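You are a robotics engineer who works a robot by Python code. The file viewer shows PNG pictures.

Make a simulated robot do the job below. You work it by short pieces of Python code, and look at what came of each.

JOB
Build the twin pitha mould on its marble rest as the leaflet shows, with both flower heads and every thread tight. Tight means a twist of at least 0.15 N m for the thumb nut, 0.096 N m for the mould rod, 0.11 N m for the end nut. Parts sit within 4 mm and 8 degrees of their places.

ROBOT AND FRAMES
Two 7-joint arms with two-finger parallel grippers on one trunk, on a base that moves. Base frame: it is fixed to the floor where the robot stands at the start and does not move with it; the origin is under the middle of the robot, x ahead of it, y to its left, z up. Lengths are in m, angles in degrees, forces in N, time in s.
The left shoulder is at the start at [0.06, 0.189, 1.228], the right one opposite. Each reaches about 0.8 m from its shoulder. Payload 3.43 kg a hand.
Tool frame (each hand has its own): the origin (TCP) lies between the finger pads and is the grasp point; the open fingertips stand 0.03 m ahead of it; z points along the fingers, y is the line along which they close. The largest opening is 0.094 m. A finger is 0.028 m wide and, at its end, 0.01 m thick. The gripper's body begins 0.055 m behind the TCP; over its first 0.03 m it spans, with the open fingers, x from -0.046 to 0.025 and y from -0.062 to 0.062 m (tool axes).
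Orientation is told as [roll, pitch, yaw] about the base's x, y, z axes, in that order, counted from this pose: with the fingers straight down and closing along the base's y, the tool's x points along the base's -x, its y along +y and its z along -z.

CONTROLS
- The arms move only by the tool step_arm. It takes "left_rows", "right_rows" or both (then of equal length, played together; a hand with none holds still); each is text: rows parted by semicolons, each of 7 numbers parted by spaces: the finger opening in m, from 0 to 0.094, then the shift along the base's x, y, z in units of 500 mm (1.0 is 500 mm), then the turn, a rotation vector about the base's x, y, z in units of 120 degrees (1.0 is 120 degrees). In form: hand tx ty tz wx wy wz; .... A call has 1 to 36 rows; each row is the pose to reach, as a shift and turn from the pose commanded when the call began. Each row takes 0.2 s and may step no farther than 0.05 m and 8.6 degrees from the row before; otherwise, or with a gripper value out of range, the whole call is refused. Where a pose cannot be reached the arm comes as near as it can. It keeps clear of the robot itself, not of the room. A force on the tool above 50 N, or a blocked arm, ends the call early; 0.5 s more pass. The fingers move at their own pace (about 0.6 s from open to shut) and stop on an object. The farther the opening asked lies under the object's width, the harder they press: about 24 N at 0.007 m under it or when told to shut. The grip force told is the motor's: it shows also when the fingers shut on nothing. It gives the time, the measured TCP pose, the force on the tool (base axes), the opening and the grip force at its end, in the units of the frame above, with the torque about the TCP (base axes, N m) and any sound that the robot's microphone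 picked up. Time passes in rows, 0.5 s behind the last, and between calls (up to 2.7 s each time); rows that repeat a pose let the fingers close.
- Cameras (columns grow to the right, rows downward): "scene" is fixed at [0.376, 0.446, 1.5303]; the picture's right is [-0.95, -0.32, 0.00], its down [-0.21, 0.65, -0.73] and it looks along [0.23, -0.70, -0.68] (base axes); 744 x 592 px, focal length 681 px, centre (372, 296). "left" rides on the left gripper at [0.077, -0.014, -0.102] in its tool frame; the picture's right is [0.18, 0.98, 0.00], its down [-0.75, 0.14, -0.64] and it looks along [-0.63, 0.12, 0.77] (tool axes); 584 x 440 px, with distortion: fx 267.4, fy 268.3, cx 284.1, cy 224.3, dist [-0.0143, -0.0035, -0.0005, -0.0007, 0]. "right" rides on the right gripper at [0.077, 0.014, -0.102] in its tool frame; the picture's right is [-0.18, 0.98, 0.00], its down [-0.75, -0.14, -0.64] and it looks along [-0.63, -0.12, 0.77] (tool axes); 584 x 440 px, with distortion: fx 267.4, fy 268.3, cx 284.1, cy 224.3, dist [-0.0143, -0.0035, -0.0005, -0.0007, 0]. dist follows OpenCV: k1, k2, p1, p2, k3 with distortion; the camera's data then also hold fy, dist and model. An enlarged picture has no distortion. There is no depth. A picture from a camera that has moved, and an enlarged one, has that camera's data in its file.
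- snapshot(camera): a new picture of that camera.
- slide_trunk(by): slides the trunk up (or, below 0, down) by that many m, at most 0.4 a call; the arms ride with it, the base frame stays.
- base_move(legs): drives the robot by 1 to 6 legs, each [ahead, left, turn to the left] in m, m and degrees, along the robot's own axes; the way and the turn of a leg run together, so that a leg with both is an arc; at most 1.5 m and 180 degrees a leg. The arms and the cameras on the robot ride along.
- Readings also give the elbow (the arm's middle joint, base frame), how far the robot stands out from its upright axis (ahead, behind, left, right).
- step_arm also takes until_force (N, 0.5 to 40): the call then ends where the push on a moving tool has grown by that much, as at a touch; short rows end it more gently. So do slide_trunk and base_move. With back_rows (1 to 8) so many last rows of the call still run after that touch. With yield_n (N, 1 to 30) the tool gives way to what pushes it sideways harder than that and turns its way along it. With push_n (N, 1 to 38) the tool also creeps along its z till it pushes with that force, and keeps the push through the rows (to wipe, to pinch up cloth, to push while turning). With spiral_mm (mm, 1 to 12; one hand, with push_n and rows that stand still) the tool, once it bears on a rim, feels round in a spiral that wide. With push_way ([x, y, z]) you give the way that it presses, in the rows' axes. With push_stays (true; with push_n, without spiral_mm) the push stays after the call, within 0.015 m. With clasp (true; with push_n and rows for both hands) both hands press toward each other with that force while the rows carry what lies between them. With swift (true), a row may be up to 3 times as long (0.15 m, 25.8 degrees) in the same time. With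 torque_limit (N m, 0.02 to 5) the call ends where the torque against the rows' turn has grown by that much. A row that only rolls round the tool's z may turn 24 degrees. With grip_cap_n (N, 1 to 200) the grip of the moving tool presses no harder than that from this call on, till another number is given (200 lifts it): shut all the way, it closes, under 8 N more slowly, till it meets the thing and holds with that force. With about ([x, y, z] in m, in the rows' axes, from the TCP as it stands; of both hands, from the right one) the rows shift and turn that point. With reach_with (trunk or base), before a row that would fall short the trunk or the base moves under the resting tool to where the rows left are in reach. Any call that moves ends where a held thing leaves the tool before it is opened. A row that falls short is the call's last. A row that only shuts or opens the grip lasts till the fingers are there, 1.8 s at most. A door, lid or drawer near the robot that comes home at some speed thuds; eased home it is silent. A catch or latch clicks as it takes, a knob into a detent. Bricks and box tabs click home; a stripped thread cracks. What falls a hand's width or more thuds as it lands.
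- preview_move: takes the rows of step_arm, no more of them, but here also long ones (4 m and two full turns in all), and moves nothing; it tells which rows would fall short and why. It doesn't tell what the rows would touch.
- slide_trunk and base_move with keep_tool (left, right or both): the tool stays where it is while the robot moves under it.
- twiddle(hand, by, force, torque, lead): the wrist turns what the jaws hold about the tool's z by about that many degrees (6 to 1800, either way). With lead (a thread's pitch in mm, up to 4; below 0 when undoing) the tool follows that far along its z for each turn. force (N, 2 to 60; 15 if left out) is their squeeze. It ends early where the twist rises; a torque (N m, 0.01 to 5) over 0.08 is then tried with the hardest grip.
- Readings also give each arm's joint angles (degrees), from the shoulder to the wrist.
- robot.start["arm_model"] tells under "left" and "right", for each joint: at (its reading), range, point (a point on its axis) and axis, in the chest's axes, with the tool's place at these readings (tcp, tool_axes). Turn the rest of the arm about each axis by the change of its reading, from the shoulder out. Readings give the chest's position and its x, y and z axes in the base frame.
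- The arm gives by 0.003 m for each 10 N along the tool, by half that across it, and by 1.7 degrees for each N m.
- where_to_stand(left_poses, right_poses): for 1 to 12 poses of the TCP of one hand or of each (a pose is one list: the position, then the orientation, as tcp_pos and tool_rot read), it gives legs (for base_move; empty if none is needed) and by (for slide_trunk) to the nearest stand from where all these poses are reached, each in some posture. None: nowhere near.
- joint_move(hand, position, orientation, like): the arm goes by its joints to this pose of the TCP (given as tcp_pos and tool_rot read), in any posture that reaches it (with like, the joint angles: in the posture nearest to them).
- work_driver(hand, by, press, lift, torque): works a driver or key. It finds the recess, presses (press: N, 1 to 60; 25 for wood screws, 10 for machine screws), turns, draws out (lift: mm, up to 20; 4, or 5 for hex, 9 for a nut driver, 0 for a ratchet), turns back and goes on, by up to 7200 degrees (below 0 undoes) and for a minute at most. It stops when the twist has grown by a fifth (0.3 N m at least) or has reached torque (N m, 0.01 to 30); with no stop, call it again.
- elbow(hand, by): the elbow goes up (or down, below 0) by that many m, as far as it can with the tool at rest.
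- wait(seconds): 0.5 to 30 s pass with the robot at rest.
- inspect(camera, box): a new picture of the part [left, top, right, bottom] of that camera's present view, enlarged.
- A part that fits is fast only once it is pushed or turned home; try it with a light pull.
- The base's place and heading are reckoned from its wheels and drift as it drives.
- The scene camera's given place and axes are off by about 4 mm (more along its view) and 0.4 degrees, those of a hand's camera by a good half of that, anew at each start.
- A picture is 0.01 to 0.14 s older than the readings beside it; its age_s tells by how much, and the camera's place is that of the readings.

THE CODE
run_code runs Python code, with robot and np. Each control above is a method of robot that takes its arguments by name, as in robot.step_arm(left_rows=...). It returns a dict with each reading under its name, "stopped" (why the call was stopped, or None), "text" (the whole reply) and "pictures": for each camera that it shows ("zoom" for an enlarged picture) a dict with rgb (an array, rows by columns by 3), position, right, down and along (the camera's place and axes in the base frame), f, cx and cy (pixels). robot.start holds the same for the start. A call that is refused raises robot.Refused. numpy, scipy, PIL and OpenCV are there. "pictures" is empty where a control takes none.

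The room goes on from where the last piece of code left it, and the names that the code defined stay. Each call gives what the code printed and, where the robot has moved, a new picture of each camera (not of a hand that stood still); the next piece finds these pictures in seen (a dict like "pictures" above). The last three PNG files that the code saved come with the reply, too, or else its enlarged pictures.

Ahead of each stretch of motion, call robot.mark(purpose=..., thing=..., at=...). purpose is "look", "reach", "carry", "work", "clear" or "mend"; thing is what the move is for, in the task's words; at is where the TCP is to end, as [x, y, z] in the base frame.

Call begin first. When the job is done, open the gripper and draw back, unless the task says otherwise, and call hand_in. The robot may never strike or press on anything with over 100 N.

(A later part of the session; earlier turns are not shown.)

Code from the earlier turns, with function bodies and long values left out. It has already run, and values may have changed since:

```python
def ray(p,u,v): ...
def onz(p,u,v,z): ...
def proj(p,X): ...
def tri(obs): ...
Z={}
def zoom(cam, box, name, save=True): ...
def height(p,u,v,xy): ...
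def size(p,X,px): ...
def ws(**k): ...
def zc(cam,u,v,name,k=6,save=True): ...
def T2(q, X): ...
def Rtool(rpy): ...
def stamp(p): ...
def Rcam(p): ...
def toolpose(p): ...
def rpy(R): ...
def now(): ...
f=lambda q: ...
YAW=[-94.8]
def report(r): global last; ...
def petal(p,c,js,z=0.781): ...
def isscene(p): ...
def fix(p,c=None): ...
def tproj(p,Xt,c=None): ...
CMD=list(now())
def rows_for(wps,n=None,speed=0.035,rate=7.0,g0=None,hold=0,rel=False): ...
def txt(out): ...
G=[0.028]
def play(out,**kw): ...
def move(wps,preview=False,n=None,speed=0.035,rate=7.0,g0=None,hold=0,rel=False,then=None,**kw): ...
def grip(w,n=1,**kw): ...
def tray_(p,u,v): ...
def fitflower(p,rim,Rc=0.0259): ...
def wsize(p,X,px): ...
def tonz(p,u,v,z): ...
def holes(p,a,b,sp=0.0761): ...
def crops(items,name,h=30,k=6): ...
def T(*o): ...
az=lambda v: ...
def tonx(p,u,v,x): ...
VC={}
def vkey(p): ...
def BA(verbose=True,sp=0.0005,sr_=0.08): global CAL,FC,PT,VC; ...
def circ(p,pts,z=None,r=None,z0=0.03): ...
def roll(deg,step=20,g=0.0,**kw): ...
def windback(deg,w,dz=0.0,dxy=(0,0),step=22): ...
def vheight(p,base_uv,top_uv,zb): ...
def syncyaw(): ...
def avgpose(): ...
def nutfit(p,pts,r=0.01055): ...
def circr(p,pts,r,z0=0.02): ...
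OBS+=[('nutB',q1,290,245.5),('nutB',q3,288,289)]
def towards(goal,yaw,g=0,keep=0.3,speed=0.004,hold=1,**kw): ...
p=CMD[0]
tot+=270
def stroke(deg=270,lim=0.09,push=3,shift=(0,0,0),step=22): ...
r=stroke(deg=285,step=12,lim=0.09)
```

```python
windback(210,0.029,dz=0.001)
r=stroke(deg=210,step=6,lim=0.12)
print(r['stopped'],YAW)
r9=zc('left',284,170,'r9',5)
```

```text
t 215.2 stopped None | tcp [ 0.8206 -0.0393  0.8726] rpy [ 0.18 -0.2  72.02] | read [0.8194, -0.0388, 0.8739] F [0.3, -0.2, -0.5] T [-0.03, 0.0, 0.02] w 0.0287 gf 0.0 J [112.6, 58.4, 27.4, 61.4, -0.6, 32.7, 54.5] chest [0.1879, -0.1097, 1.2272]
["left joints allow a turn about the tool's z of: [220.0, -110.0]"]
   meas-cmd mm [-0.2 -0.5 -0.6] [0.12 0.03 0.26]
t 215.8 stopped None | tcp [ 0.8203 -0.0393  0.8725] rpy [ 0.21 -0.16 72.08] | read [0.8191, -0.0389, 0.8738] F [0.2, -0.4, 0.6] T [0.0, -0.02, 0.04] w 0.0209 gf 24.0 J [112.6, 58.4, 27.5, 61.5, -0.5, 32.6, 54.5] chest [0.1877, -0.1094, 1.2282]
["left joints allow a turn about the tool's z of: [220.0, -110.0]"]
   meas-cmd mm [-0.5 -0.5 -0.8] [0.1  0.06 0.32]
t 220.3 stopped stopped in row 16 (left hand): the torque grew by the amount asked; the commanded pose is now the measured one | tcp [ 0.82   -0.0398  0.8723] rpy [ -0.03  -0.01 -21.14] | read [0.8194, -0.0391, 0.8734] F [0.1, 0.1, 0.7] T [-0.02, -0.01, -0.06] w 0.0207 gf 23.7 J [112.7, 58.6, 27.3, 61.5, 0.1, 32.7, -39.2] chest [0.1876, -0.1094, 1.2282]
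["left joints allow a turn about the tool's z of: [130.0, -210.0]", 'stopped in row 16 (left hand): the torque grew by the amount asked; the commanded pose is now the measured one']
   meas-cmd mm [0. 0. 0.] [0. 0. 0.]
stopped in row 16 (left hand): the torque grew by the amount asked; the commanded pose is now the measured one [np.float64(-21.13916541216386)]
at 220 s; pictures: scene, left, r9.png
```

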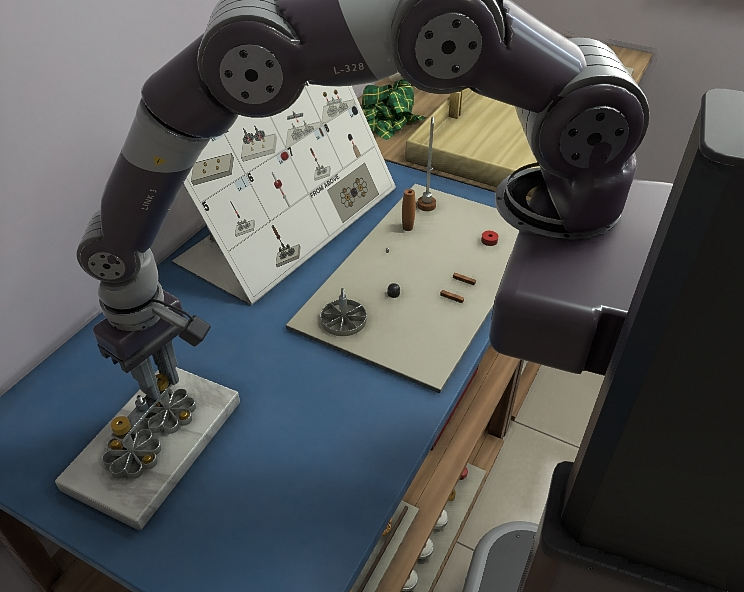

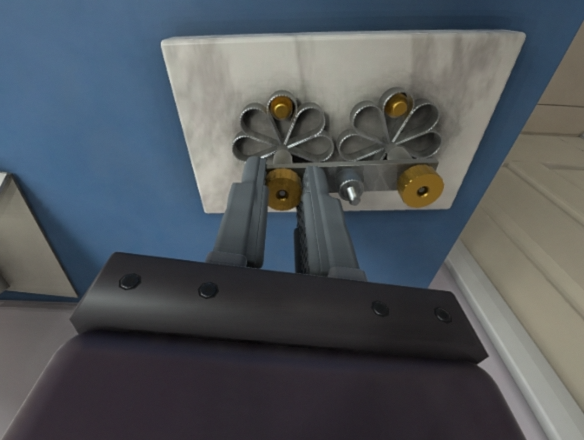

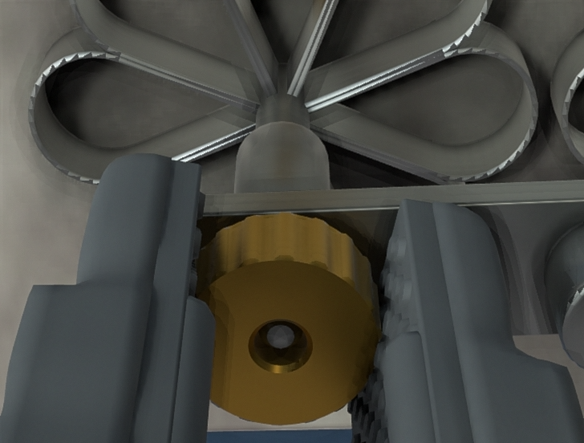

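```python
def nip(deg,step=2,lim=0.3,hold=3):
    n=int(np.ceil(deg/step))
    rows=[np.r_[G[0],0,0,0,0,0,-deg*(i+1)/n/120] for i in range(n)];rows+=[rows[-1]]*hold
    return play(rows,torque_limit=lim)
r=nip(6)
print(r['text'])
```

```text
t 221.9 stopped None | tcp [ 0.8205 -0.0401  0.8721] rpy [ -0.22  -0.05 -26.85] | read [0.8187, -0.0388, 0.8724] F [1.6, -0.5, -0.5] T [0.01, -0.02, 0.06] w 0.0207 gf 24.2 J [112.8, 58.5, 27.3, 61.6, 0.2, 32.7, -45.1] chest [0.1878, -0.1094, 1.2282]
["left joints allow a turn about the tool's z of: [120.0, -210.0]"]
   meas-cmd mm [ 0.5 -0.3 -0.2] [-0.19  0.05  0.29]
t: 221.9
left_tcp_pos: [0.8187, -0.0388, 0.8724]
left_tool_rot: [-0.1, 0.0, -26.9]
left_force: [1.6, -0.5, -0.5]
left_mean force: [0.76, -0.27, -0.24]
left_ft_torque: [0.01, -0.02, 0.06]
left_gripper_width: 0.0207
left_grasp_force: 24.2
left_joint angles: [112.8, 58.5, 27.3, 61.6, 0.2, 32.7, -45.1]
left_elbow: [0.6534, -0.0932, 1.2884]
right_tcp_pos: [-0.234, -0.3865, 1.0098]
right_tool_rot: [0.1, 0.1, -94.8]
right_force: [0.9, -0.1, -0.3]
right_mean force: [0.44, -0.06, 0.17]
right_ft_torque: [0.02, 0.03, -0.04]
right_gripper_width: 0.0939
right_grasp_force: 0.1
right_joint angles: [39.8, 21.3, 26.5, 111.4, 0.0, 20.9, -39.8]
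right_elbow: [-0.1453, -0.2956, 1.4588]
left joints allow a turn about the tool's z of: [120.0, -210.0]
trunk travel left (down, up): [-0.8, 0.19]
robot x, y, heading: [0.1881, -0.1102, -94.7]
stands out: [0.365, 0.251, 0.677, 0.459]
chest position: [0.1878, -0.1094, 1.2282]
chest axes: [[-0.0821, -0.9966, 0.0003], [0.9966, -0.0821, -0.0009], [0.0009, 0.0002, 1.0]]
at 222 s; pictures: scene, left
```

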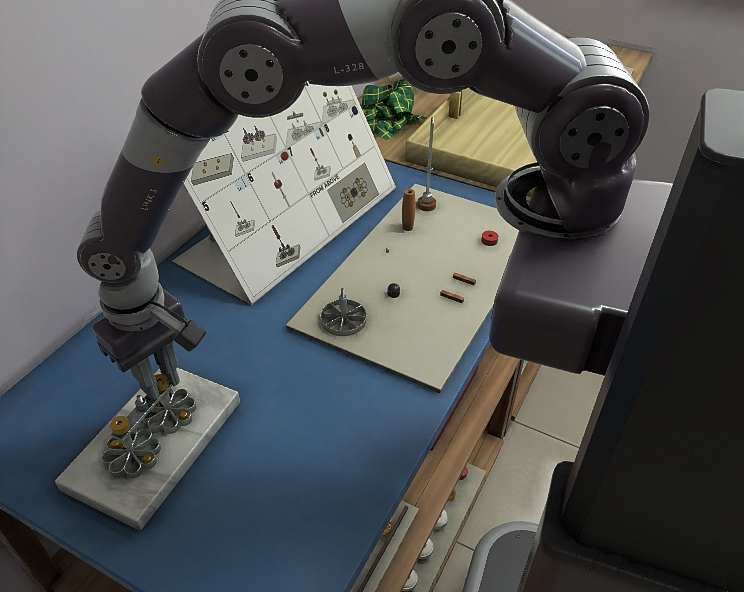

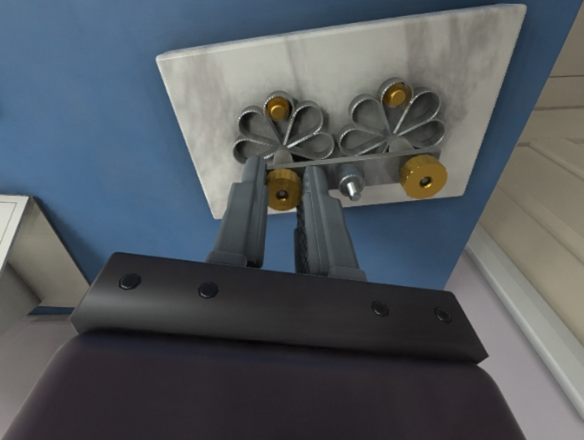

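```python
ra_=zc('left',284,170,'ra_',5,False)
r=robot.twiddle(hand='left',by=120,force=24,torque=0.21,lead=0.8)
report(r);CMD[:]=avgpose();G[0]=r['left_gripper_width'];syncyaw()
r10=zc('left',284,170,'r10',5)
r11=zc('scene',140,405,'r11',6)
```

```text
t 231.6 stopped the twist at the wrist rose to the torque asked for | tcp [ 0.8192 -0.0383  0.8725] rpy [ -0.22   0.1  -39.18] | read [0.8187, -0.0387, 0.8729] F [0.3, 0.3, -0.3] T [0.02, -0.01, 0.01] w 0.0325 gf 0.1 J [112.8, 58.6, 27.2, 61.5, 0.2, 33.0, -57.6] chest [0.1876, -0.1094, 1.2282]
['fingers rolled: 2.0', 'strokes: 2', 'stopped: the twist at the wrist rose to the torque asked for']
at 232 s; pictures: scene, left, r10.png, r11.png
```

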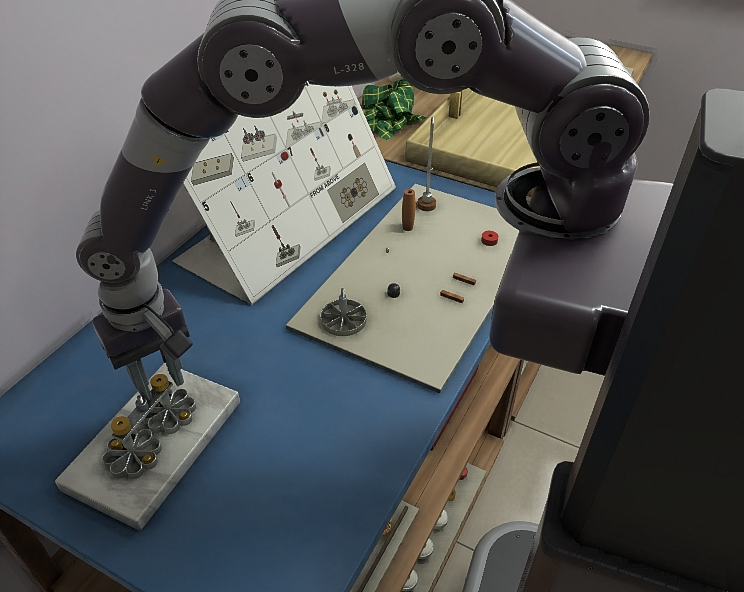

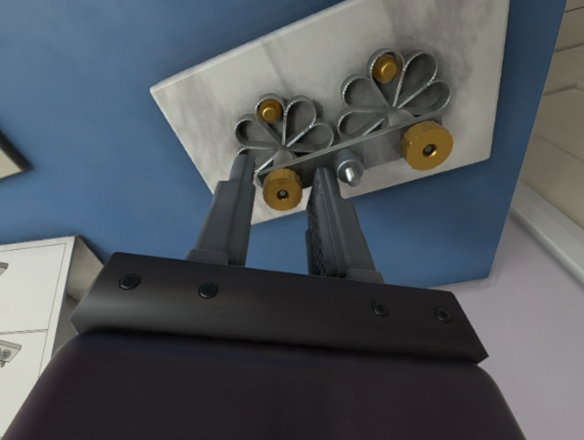

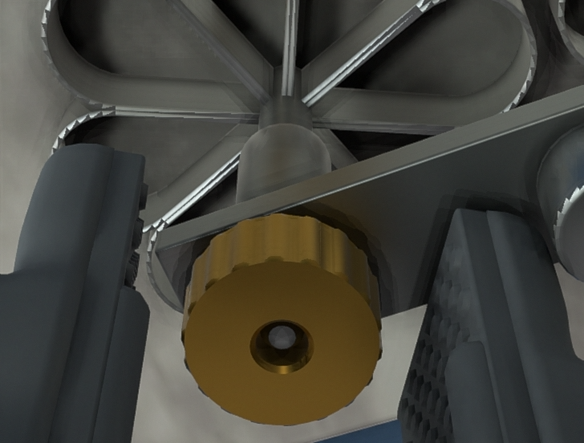

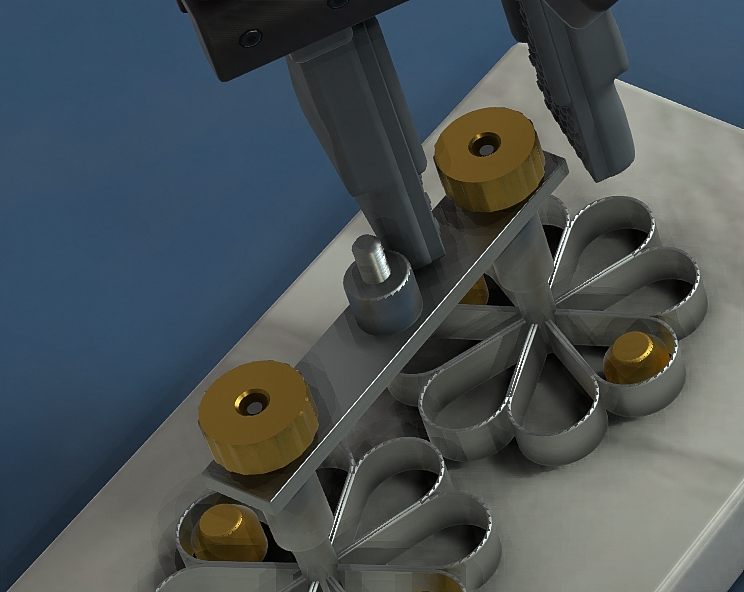

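```python
p=CMD[0].copy()
robot.mark(purpose="clear", thing="second thumb nut", at=[float(p[0]),float(p[1]),float(p[2]+0.12)])
r=robot.slide_trunk(by=0.12);report(r);CMD[:]=avgpose();syncyaw()
rod=PT['rodcol'].copy();print(rod,height(fix(Z['s_rodtop']),0,0,rod[:2]) if False else '')
robot.mark(purpose="reach", thing="mould rod", at=[float(rod[0]),float(rod[1]),0.925])
p=CMD[0].copy();y0=YAW[0]
wp=[([0.70,-0.27,1.005],y0+40,0.03),([rod[0]+0.012,rod[1]+0.05,1.005],48,0.028),([rod[0],rod[1],0.992],53,0.028)]
move(wp,preview=True)
move(wp,hold=2)
u1=zc('left',284,145,'u1',3.6)
u2=zc('scene',432,135,'u2',5)
```

```text
t 233.7 stopped None | tcp [ 0.8198 -0.0393  0.9924] rpy [ -0.2    0.09 -39.28] | read [0.8202, -0.0382, 0.9935] F [0.1, 1.2, -0.6] T [-0.03, 0.02, 0.03] w 0.0325 gf 0.1 J [112.8, 58.6, 27.0, 61.6, 0.2, 33.0, -57.6] chest [0.1886, -0.1091, 1.3465]
[ 0.5907 -0.6318  0.8524] 
20 rows: every row is in reach
t 238.7 stopped None | tcp [ 0.5917 -0.6314  0.9919] rpy [-0.05 -0.23 53.  ] | read [0.5909, -0.6291, 0.9921] F [0.3, 0.5, -0.1] T [-0.01, 0.0, -0.02] w 0.0289 gf 0.1 J [31.1, 63.6, 23.0, 55.7, -0.3, 37.7, 116.8] chest [0.1871, -0.1123, 1.3464]
["left joints allow a turn about the tool's z of: [280.0, -50.0]"]
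   meas-cmd mm [ 1.   0.4 -0.1] [ 0.16 -0.18  0.  ]
at 239 s; pictures: scene, right, left, u1.png, u2.png
```

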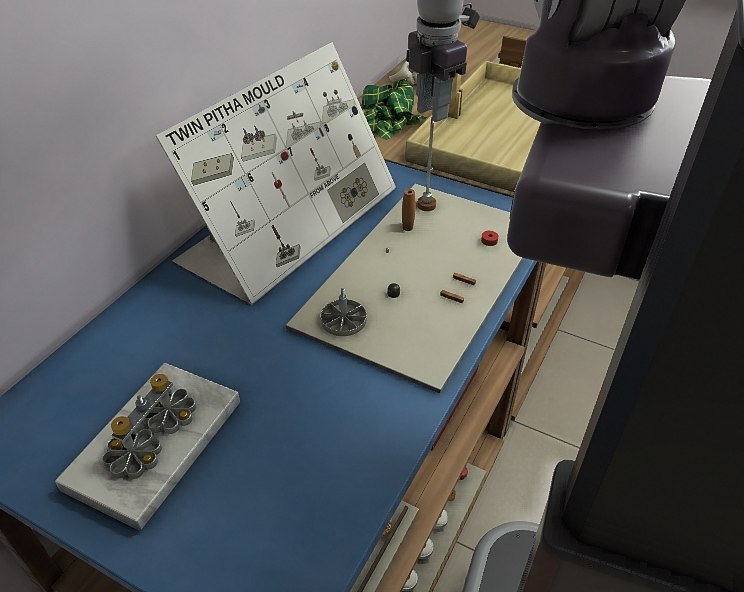

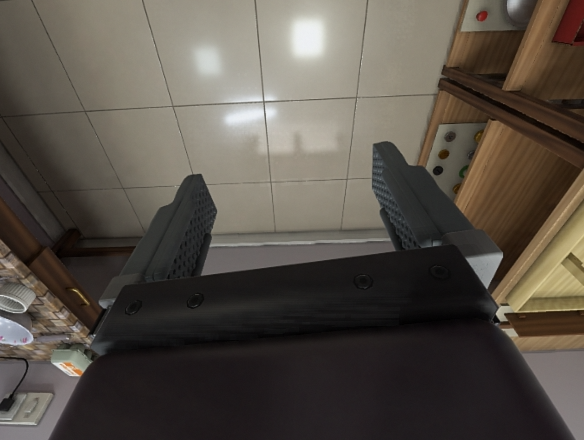

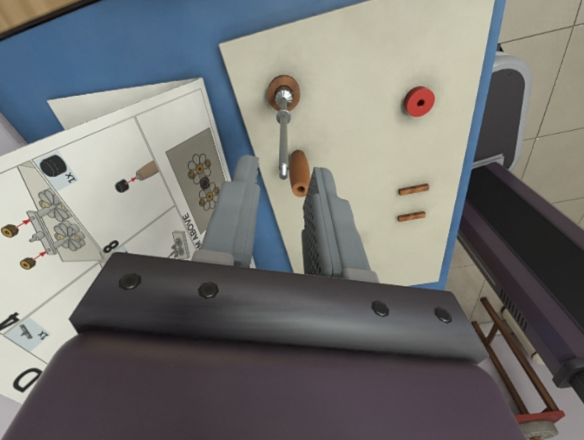

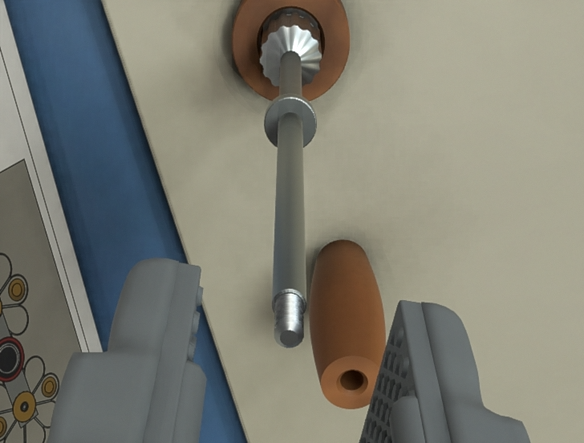

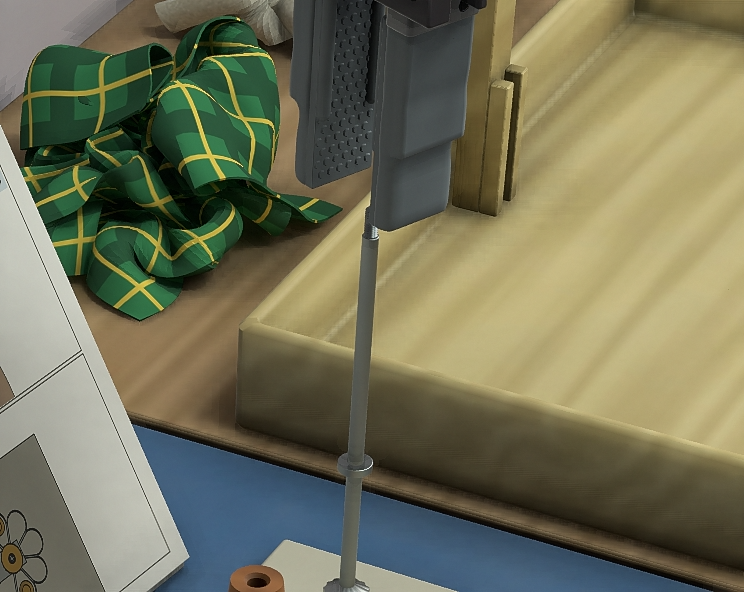

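```python
sT=Z['s_rodtop'];pred=proj(fix(sT),[rod[0],rod[1],0.954]);print(pred)
u3=zc('left',420,102,'u3',6,False)
crops([(u1,289,325),(u1,290,122),(u1,352,380),(sT,round(pred[0]),round(pred[1])+15),(u3,292,221)],'cr',h=36,k=4)
```

```text
[385.452  102.4924]
at 239 s; pictures: cr.png
```

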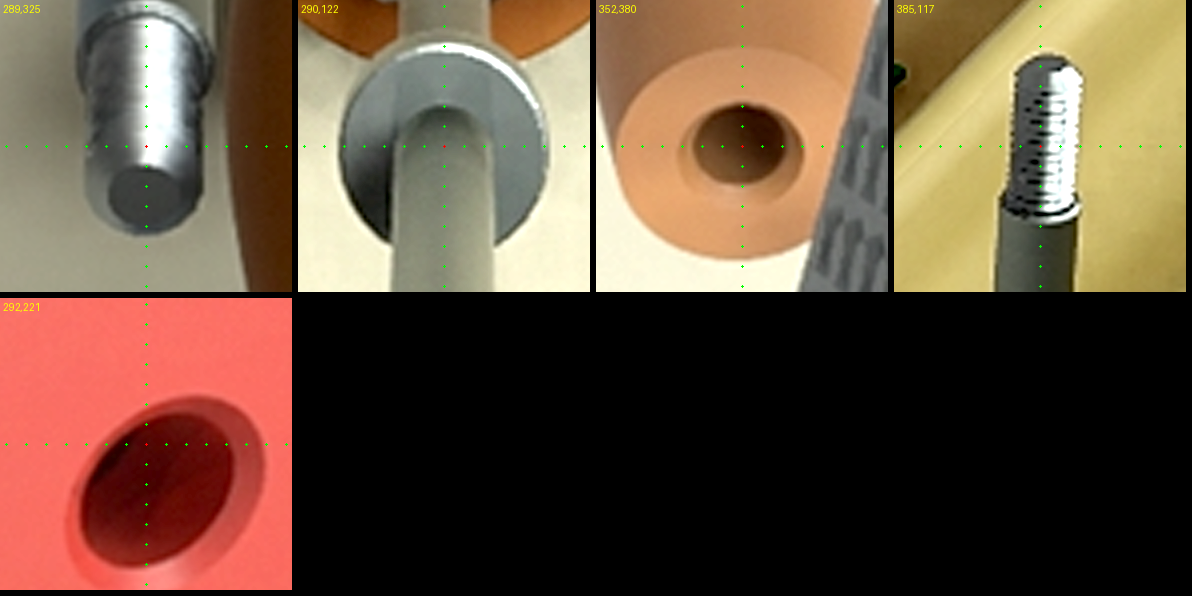

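```python
OBS+=[('rtip',u1,288.5,337.8),('rtip',sT,387,97),('rodcol',u1,290,123),('htop',u1,351.5,382),('red',u3,296.8,234)]
BA(False)
for k in ('rtip','rodcol','htop','red'): print(k,PT[k])
print('shaft d',wsize(u1,PT['rtip']-[0,0,0.011],33.5),'stud',wsize(u1,PT['rtip'],30))
t_,R_=toolpose(u1);print('tip in tool',R_.T@(PT['rtip']-t_),R_.T@(PT['rodcol']-t_),VC[vkey(u1)][:3])
```

```text
cam dp mm [ 2.0333  0.7236 -1.0614] +- [0.3385 0.2064 0.9249] dr deg [-0.01    0.1749  0.2476] scene [0.0014 0.0098 0.0016] [-0.0976 -0.1157 -2.6691] fc [0.0139 0.0008 0.0292] rms 0.5721405890203294
big [('cNL', (335, 533), array([-3.7, -0.2]))]
rtip [ 0.5906 -0.6316  0.9569]
rodcol [ 0.5907 -0.6318  0.8534]
htop [ 0.6091 -0.5537  0.8487]
red [ 0.4577 -0.5564  0.7817]
shaft d 0.005775035407280134 stud 0.004907953184423658
tip in tool [0.0009 0.0008 0.035 ] [0.0014 0.0007 0.1385] [-0.0002  0.0004  0.0001]
at 239 s; pictures: none, as the robot has not moved
```

```python
goal=np.r_[PT['rtip'][:2],0.921]
pa,_=avgpose();print(pa)
move([(np.r_[goal[:2],0.96],53,0.024),(goal,53,0.02)],speed=0.012,hold=1)
u4=zc('left',284,185,'u4',2.4)
u5=zc('scene',432,135,'u5',5)
```

```text
[ 0.5913 -0.6303  0.992 ]
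t 240.5 stopped None | tcp [ 0.5917 -0.6322  0.9198] rpy [ 0.15 -0.24 52.98] | read [0.5911, -0.6326, 0.9212] F [0.4, 0.7, 0.6] T [-0.02, 0.02, 0.01] w 0.0209 gf 0.0 J [30.9, 78.0, 19.8, 45.6, -0.2, 36.6, 117.0] chest [0.1871, -0.1124, 1.3464]
["left joints allow a turn about the tool's z of: [290.0, -50.0]"]
   meas-cmd mm [ 1.1 -0.6 -1.2] [ 0.29 -0.02 -0.02]
at 240 s; pictures: scene, left, u4.png, u5.png
```

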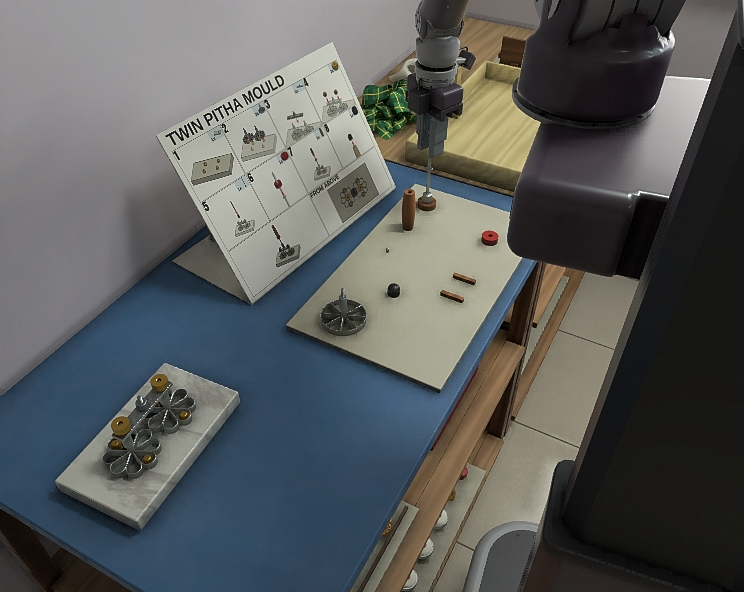

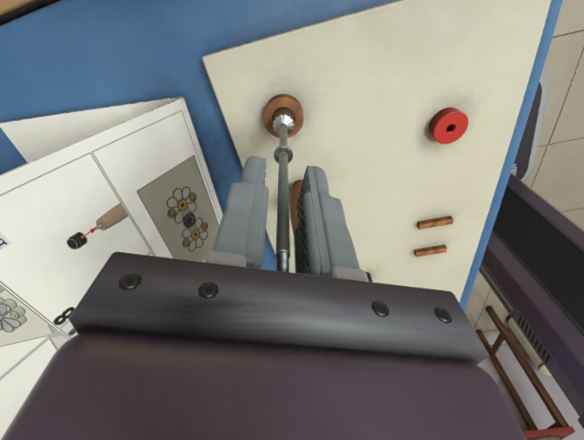

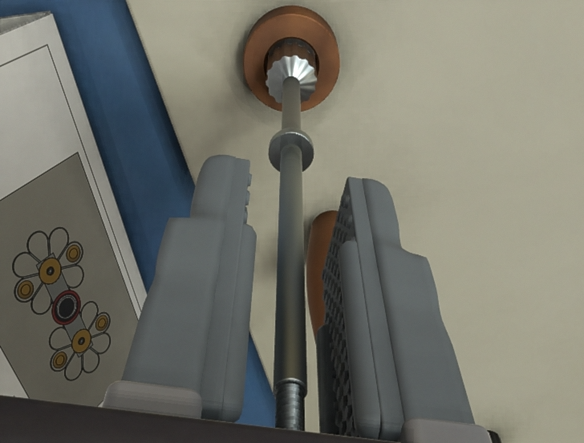

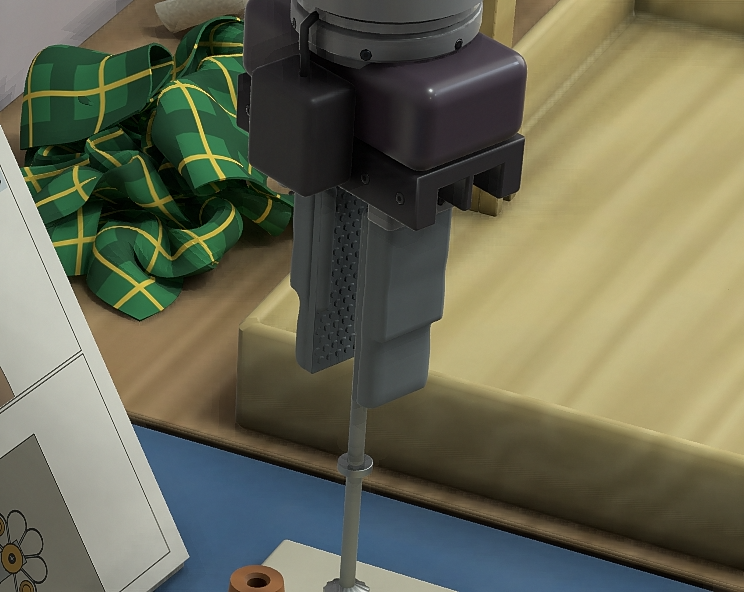

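```python
pa,R_=avgpose()
a=tonz(u4,291,151,pa[2]-PT['rodcol'][2]);b=tonz(u4,290.5,390,pa[2]-PT['rtip'][2]+0.011)
print(a*1e3,b*1e3,R_.T@(PT['rodcol']-pa)*1e3,R_.T@(PT['rtip']-pa)*1e3)
c=(a+b)/2
sh=R_@[c[0],c[1],0];sh[2]=0;print(sh*1e3)
if np.linalg.norm(sh)<0.002:
    s_=sh*0.8/0.5
    play([np.r_[0.014,s_,0,0,0],np.r_[0,s_,0,0,0]])
    u6=zc('left',284,185,'u6',2.4)
    u7=zc('scene',432,170,'u7',5)
```

```text
[ 0.177   0.4768 67.1224] [ -0.9487   0.7756 -25.4184] [ 0.1797  0.7746 67.1246] [ -0.2905   1.2049 -36.4143]
[-0.2677  0.6851  0.    ]
t 241.3 stopped None | tcp [ 0.5907 -0.6319  0.9202] rpy [ 0.09 -0.39 52.95] | read [0.5893, -0.632, 0.9201] F [-0.1, -0.1, 0.1] T [-0.08, 0.02, 0.0] w 0.0054 gf 24.1 J [30.9, 77.8, 20.0, 45.9, -0.3, 36.4, 117.0] chest [0.1871, -0.1123, 1.3464]
["left joints allow a turn about the tool's z of: [290.0, -50.0]"]
   meas-cmd mm [ 0.3 -0.8 -0.8] [ 0.37 -0.17 -0.05]
at 241 s; pictures: scene, left, u6.png, u7.png
```

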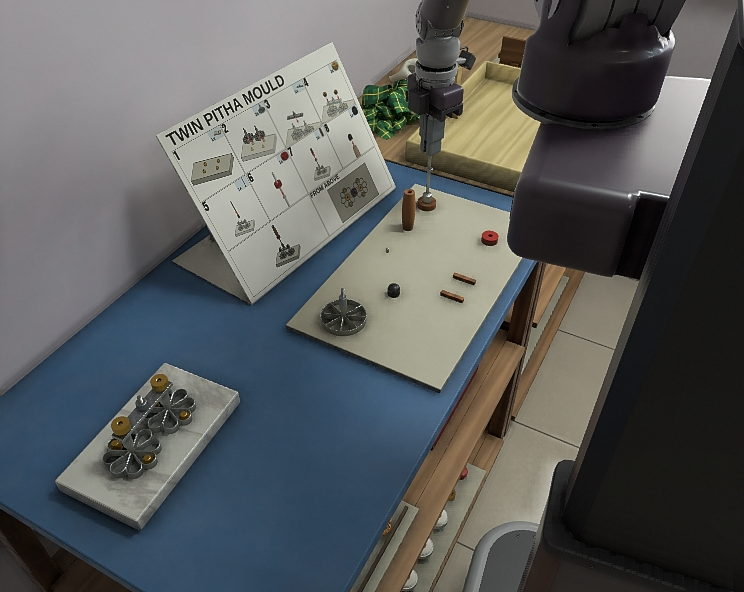

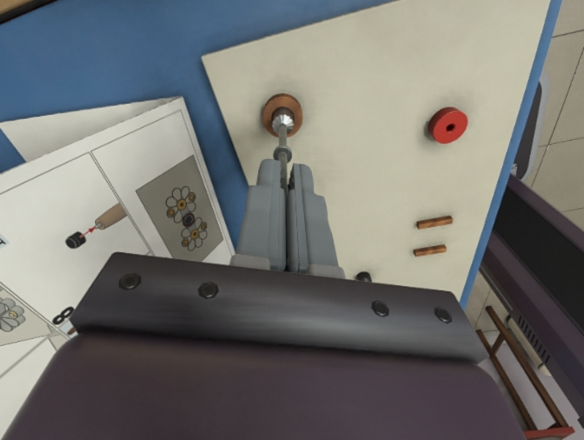

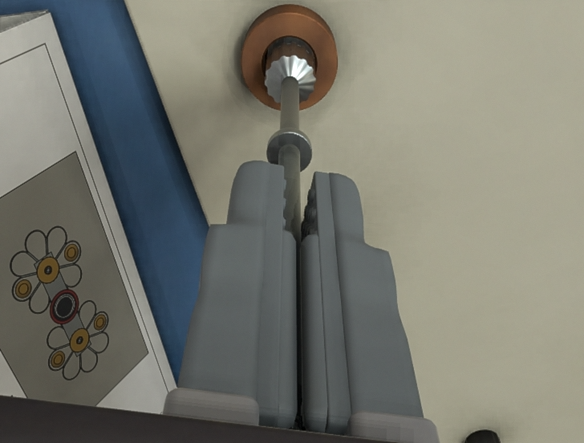

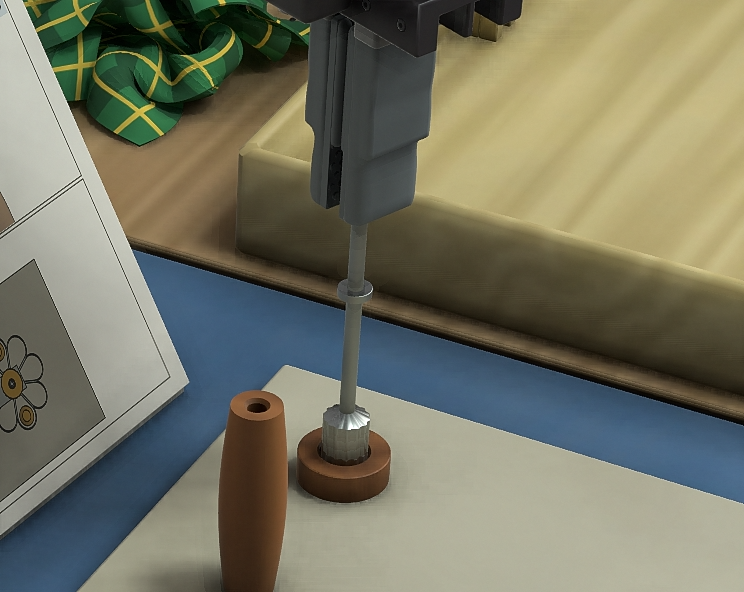

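```python
print(PT['tC'])
tC=onz(fix(r11),365,242,PT['tC'][2]);print(tC)
robot.mark(purpose="carry", thing="mould rod", at=[float(tC[0]),float(tC[1]),1.008])
p=CMD[0].copy()
wp=[([p[0],p[1],0.955],53,0),([p[0]+0.002,p[1]+0.012,1.025],54,0),([0.62,-0.48,1.06],68,0),([0.70,-0.22,1.065],102,0),([tC[0]-0.025,tC[1]-0.035,1.055],133,0),([tC[0],tC[1],1.036],137,0)]
move(wp,preview=True)
move(wp,hold=3,speed=0.03)
v1=zc('left',284,125,'v1',5)
v2=zc('scene',132,385,'v2',6)
```

```text
[ 0.8279 -0.0024  0.8635]
[ 0.8252 -0.0024  0.8635]
24 rows: every row is in reach
t 248.0 stopped None | tcp [ 0.8232 -0.0035  1.0348] rpy [ -0.05  -0.32 137.04] | read [0.8228, -0.0039, 1.0346] F [-0.5, 0.5, -0.9] T [-0.01, 0.02, 0.01] w 0.0054 gf 24.1 J [116.5, 54.9, 24.7, 62.2, -0.5, 38.2, 115.6] chest [0.1882, -0.1087, 1.3448]
["left joints allow a turn about the tool's z of: [280.0, -50.0]"]
   meas-cmd mm [-2.  -1.1 -1.2] [0.25 0.2  0.04]
at 248 s; pictures: scene, left, v1.png, v2.png
```

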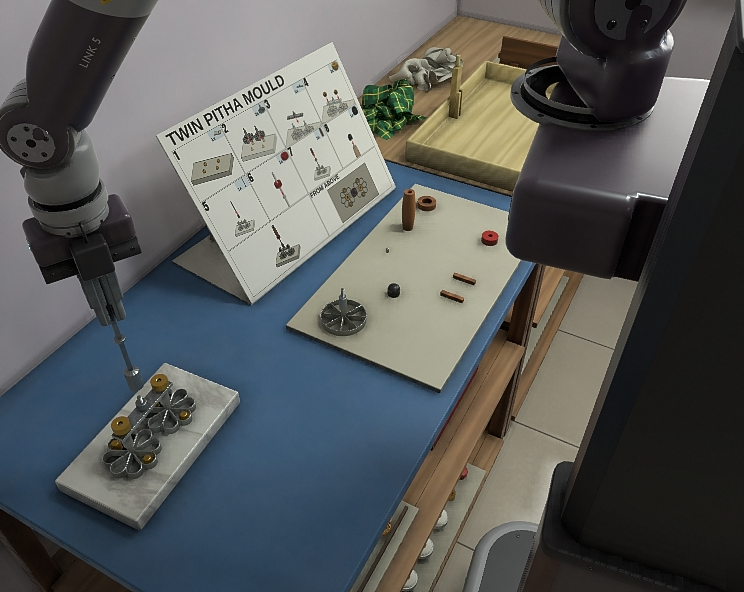

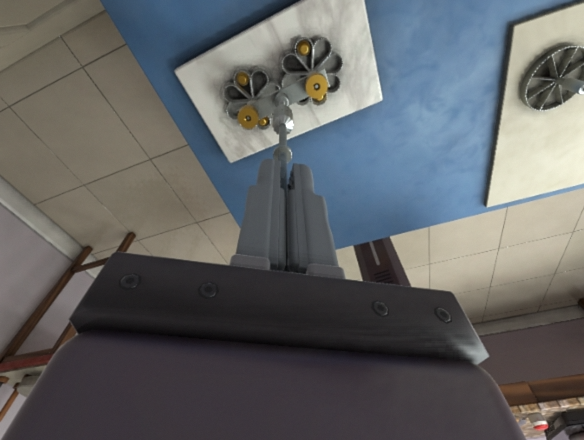

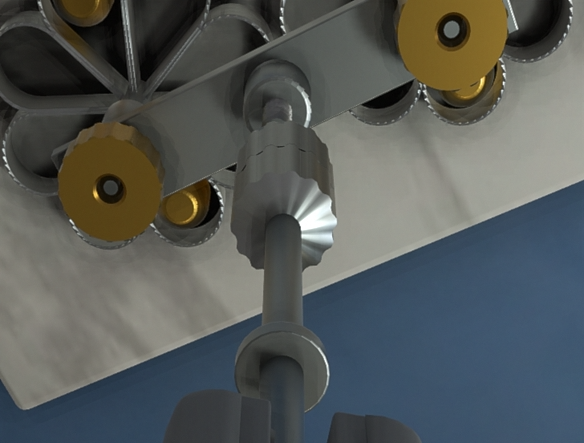

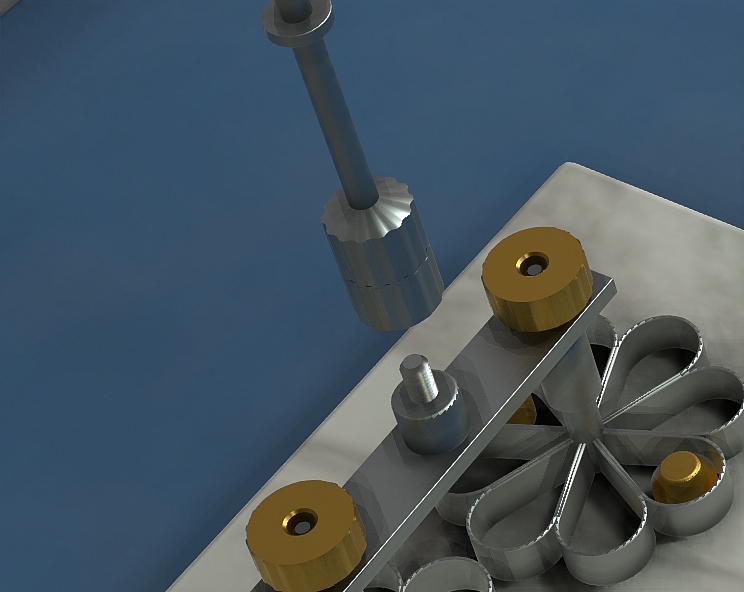

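```python
v3=zc('scene',122,350,'v3',6,False)
cc=proj(fix(v3),onz(fix(v2),297,14,0.968));print(cc)
crops([(v1,283,220),(v1,282,371),(v1,278,104),(v2,368,210),(v3,round(cc[0]),round(cc[1])),(v2,422,385)],'cr',h=60,k=3)
```

```text
[356.7 223.3]
at 248 s; pictures: cr.png
```

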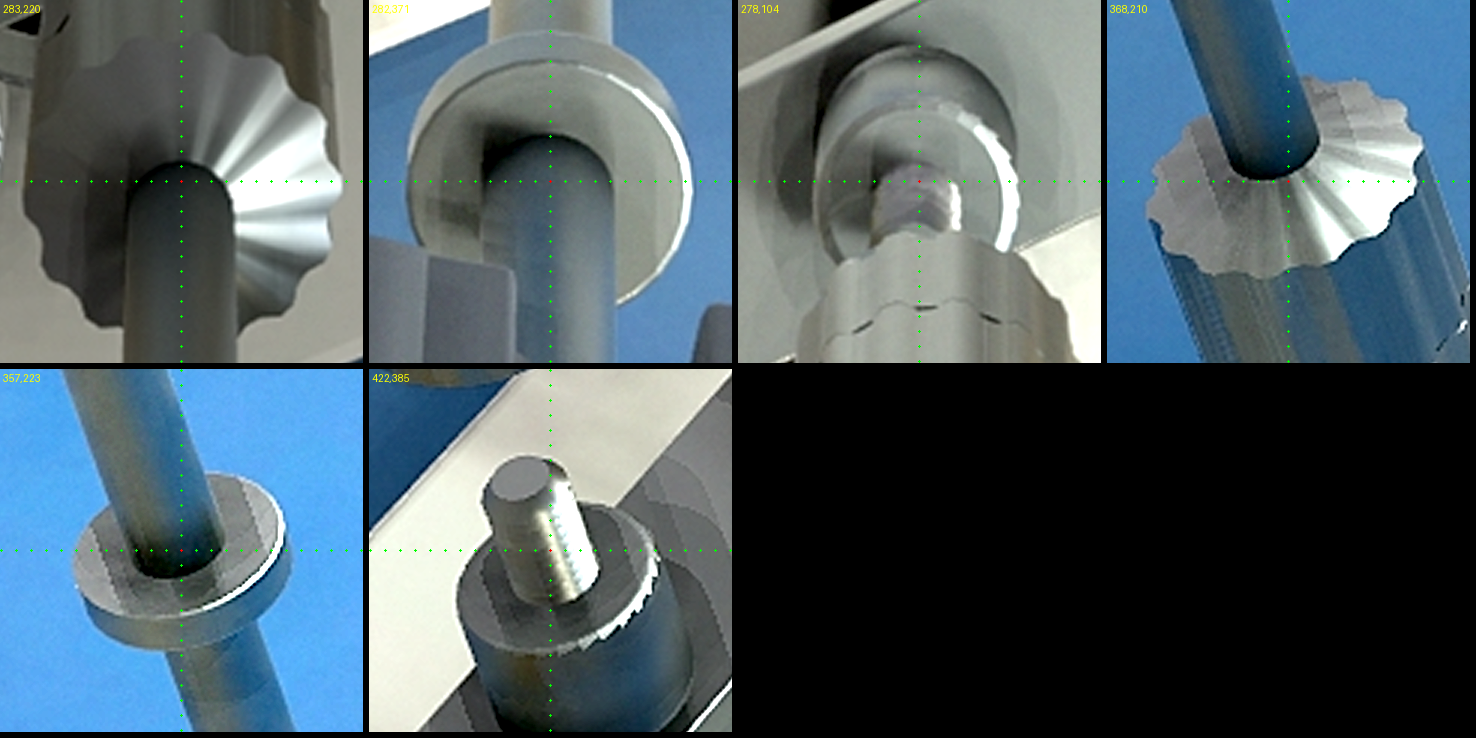

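```python
so=T((v1,283.7,221.7),(v2,367.2,208.2));co=T((v1,281.8,375),(v3,356.5,221.5));bo=T((v1,277.2,110),(v2,424.7,394.7))
nl=T((v1,110,188),(v2,299,523));nr=T((v1,453,30),(v2,532,265))
print('nut mid',(nl+nr)/2)
ax=(so-co)/np.linalg.norm(so-co);print('axis',ax,np.degrees(np.arccos(-ax[2])))
tip=height(fix(v2),412.3,361.3,bo[:2]);print('tip',tip)
t_,R_=toolpose(v1);print('in tool',R_.T@(so-t_)*1e3,R_.T@(co-t_)*1e3)
sb_=so+ax*0.024;print('bottom',sb_,'d',(tip-sb_)*1e3)
print('bottom edge check',proj(fix(v2),sb_+0.009*np.array([-0.72,0.69,0])))
```

```text
[ 0.8233 -0.0033  0.9117] [0.08, 0.08]
    [ 0.8229 -0.0031  0.9688] [0.03, 0.03]
    [ 0.8253 -0.0026  0.8524] [0.14, 0.14]
    [0.8318 0.035  0.8543] [0.33, 0.33]
    [ 0.8197 -0.0395  0.8543] [0.31, 0.31]
nut mid [ 0.8257 -0.0022  0.8543]
axis [ 0.0068 -0.0031 -1.    ] 0.4281006245521309
tip [ 0.8254 -0.0025  0.8635]
in tool [  0.5867  -0.1045 123.0901] [-0.1313 -0.015  66.0259]
bottom [ 0.8234 -0.0034  0.8877] d [  1.9548   0.866  -24.2619]
bottom edge check [408.0008 314.3116]
at 248 s; pictures: none, as the robot has not moved
```

```python
d=tip-sb_
pa,_=avgpose();goal=pa+np.r_[d[:2],-0.016]
towards(goal,137)
v4=zc('left',284,125,'v4',5)
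v5=zc('scene',132,385,'v5',6)
```

```text
t 249.7 stopped None | tcp [ 0.8262 -0.0029  1.0179] rpy [  0.09  -0.27 137.03] | read [0.8239, -0.0038, 1.0183] F [-0.1, 0.3, -1.7] T [0.0, 0.02, 0.0] w 0.0054 gf 23.9 J [116.4, 58.0, 24.4, 60.1, -0.5, 37.6, 115.7] chest [0.1882, -0.1088, 1.3448]
["left joints allow a turn about the tool's z of: [280.0, -50.0]"]
   meas-cmd mm [ 0.6 -0.5 -1.2] [0.12 0.26 0.03]
at 250 s; pictures: scene, left, v4.png, v5.png
```

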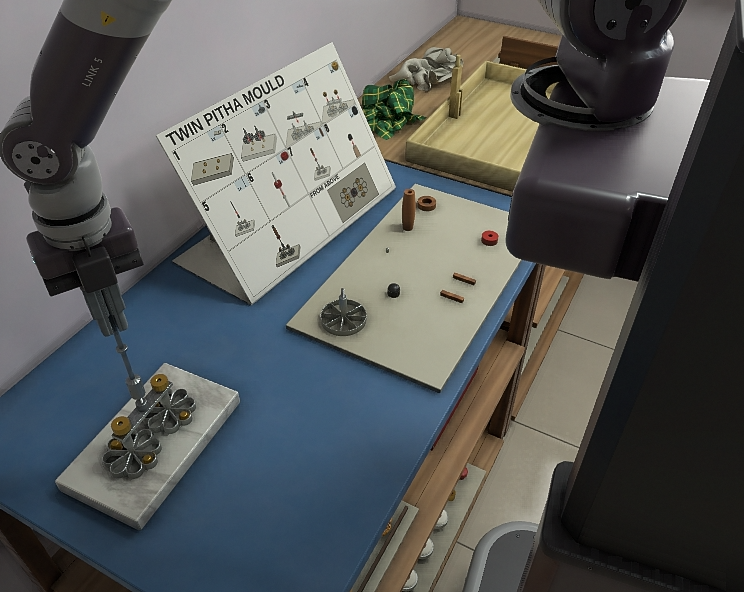

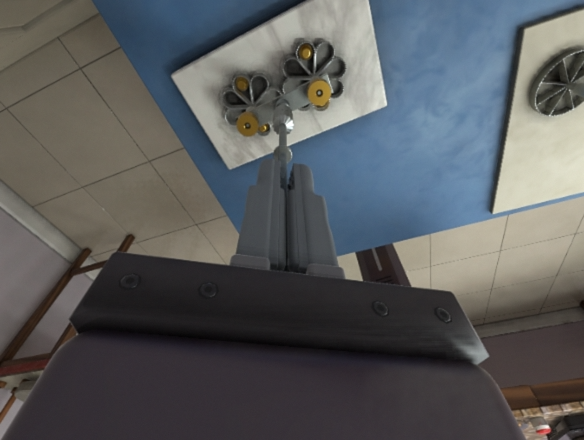

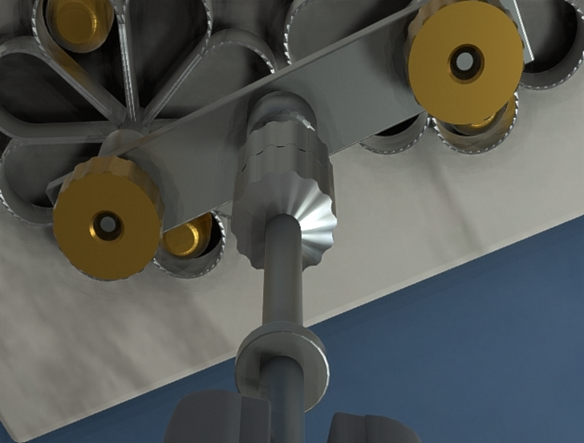

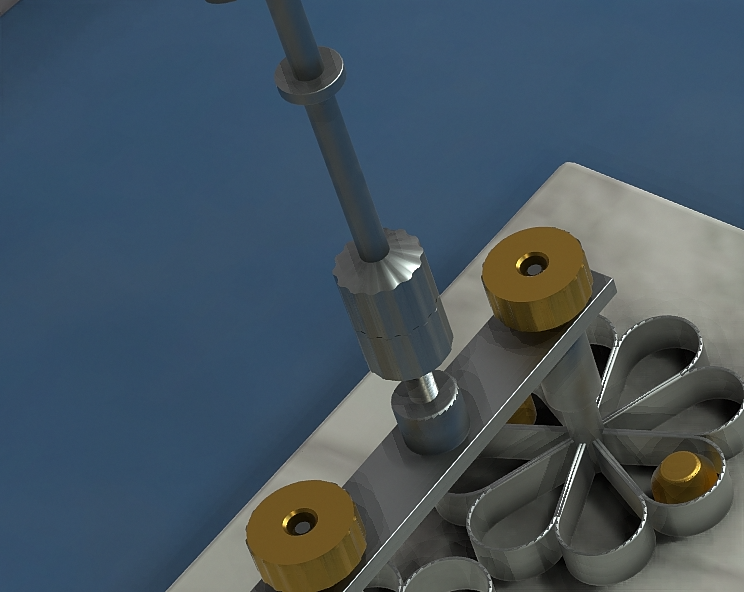

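```python
so2=T((v4,283.7,221.7),(v5,378,260));nl2=T((v4,107,226),(v2,299,523));nr2=T((v4,466,63),(v2,532,265))
d=(tip-(nl+nr)/2)-(so2+ax*0.028-(nl2+nr2)/2);print(d*1e3)
if np.linalg.norm(d[:2])<0.002:
    p=CMD[0].copy();dd=d[:2]*0.7
    r=move([(p+np.r_[dd,-0.003],137,0),(p+np.r_[dd,d[2]-0.011],137,0)],speed=0.002,until_force=3.5)
    v6=zc('left',284,125,'v6',5)
    v7=zc('scene',132,385,'v7',6)
```

```text
[ 0.8258 -0.0033  0.8947] [0.31, 0.31]
    [0.8322 0.0351 0.854 ] [0.05, 0.05]
    [ 0.8202 -0.0395  0.8539] [0.05, 0.05]
[-0.1855  0.9274 -3.5573]
t 251.8 stopped stopped in row 8 (left hand): the force on the tool changed by as much as was asked; the commanded pose now lies on the row's line, as far along as the tool got | tcp [ 0.8245 -0.0005  1.0066] rpy [ -0.01  -0.28 137.  ] | read [0.8238, -0.0014, 1.0078] F [0.2, -0.6, 0.5] T [-0.01, -0.04, 0.02] w 0.0054 gf 24.4 J [116.6, 59.5, 24.4, 59.2, -0.4, 36.9, 115.5] chest [0.1884, -0.1088, 1.3448]
["left joints allow a turn about the tool's z of: [280.0, -50.0]", "stopped in row 8 (left hand): the force on the tool changed by as much as was asked; the commanded pose now lies on the row's line, as far along as the tool got"]
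   meas-cmd mm [0. 0. 0.] [0. 0. 0.]
at 252 s; pictures: scene, left, v6.png, v7.png
```

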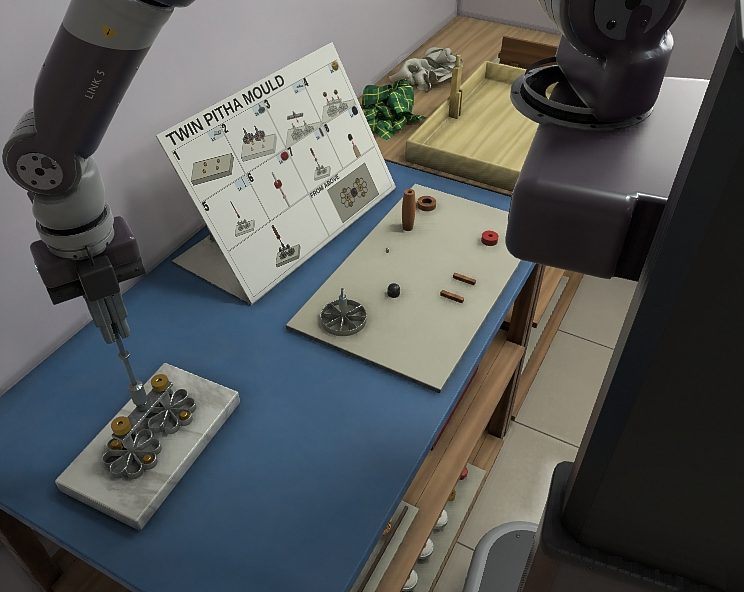

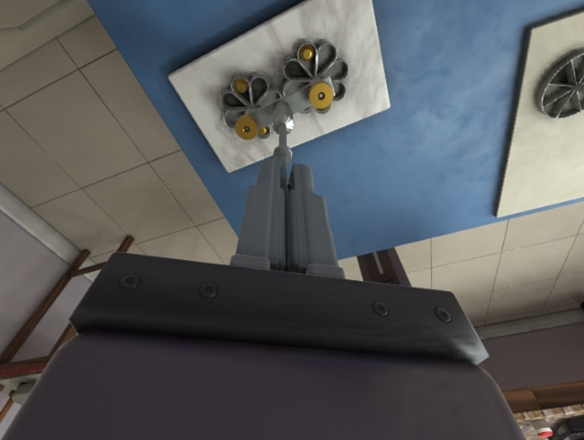

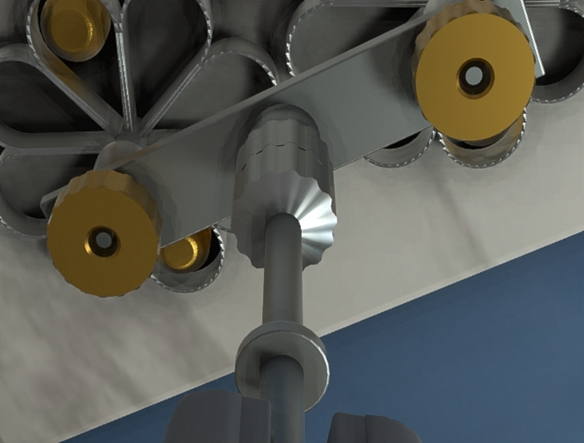

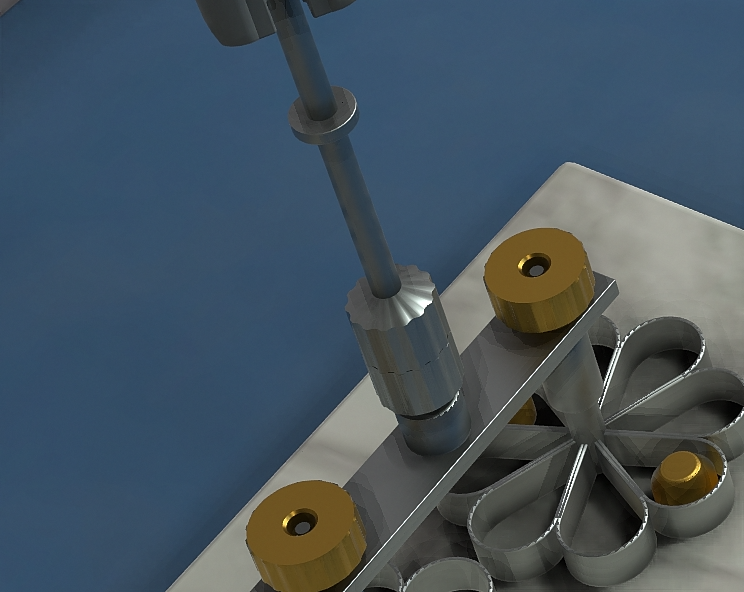

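```python
p=CMD[0]
robot.mark(purpose="work", thing="mould rod", at=[float(p[0]),float(p[1]),float(p[2]-0.003)])
r=roll(270,step=20,push_n=4,torque_limit=0.09)
v8=zc('scene',132,385,'v8',6)
v9=zc('left',284,125,'v9',5)
```

```text
t 255.1 stopped None | tcp [ 0.8243 -0.0008  1.0057] rpy [   0.24   -0.05 -133.25] | read [0.8243, -0.0015, 1.0073] F [1.3, 0.6, 3.2] T [0.01, -0.06, 0.02] w 0.0054 gf 23.9 J [116.8, 59.6, 24.4, 59.2, 0.3, 36.7, -155.7] chest [0.188, -0.1088, 1.3448]
["left joints allow a turn about the tool's z of: [10.0, -320.0]"]
   meas-cmd mm [0. 0. 0.] [0. 0. 0.]
at 255 s; pictures: scene, left, v8.png, v9.png
```

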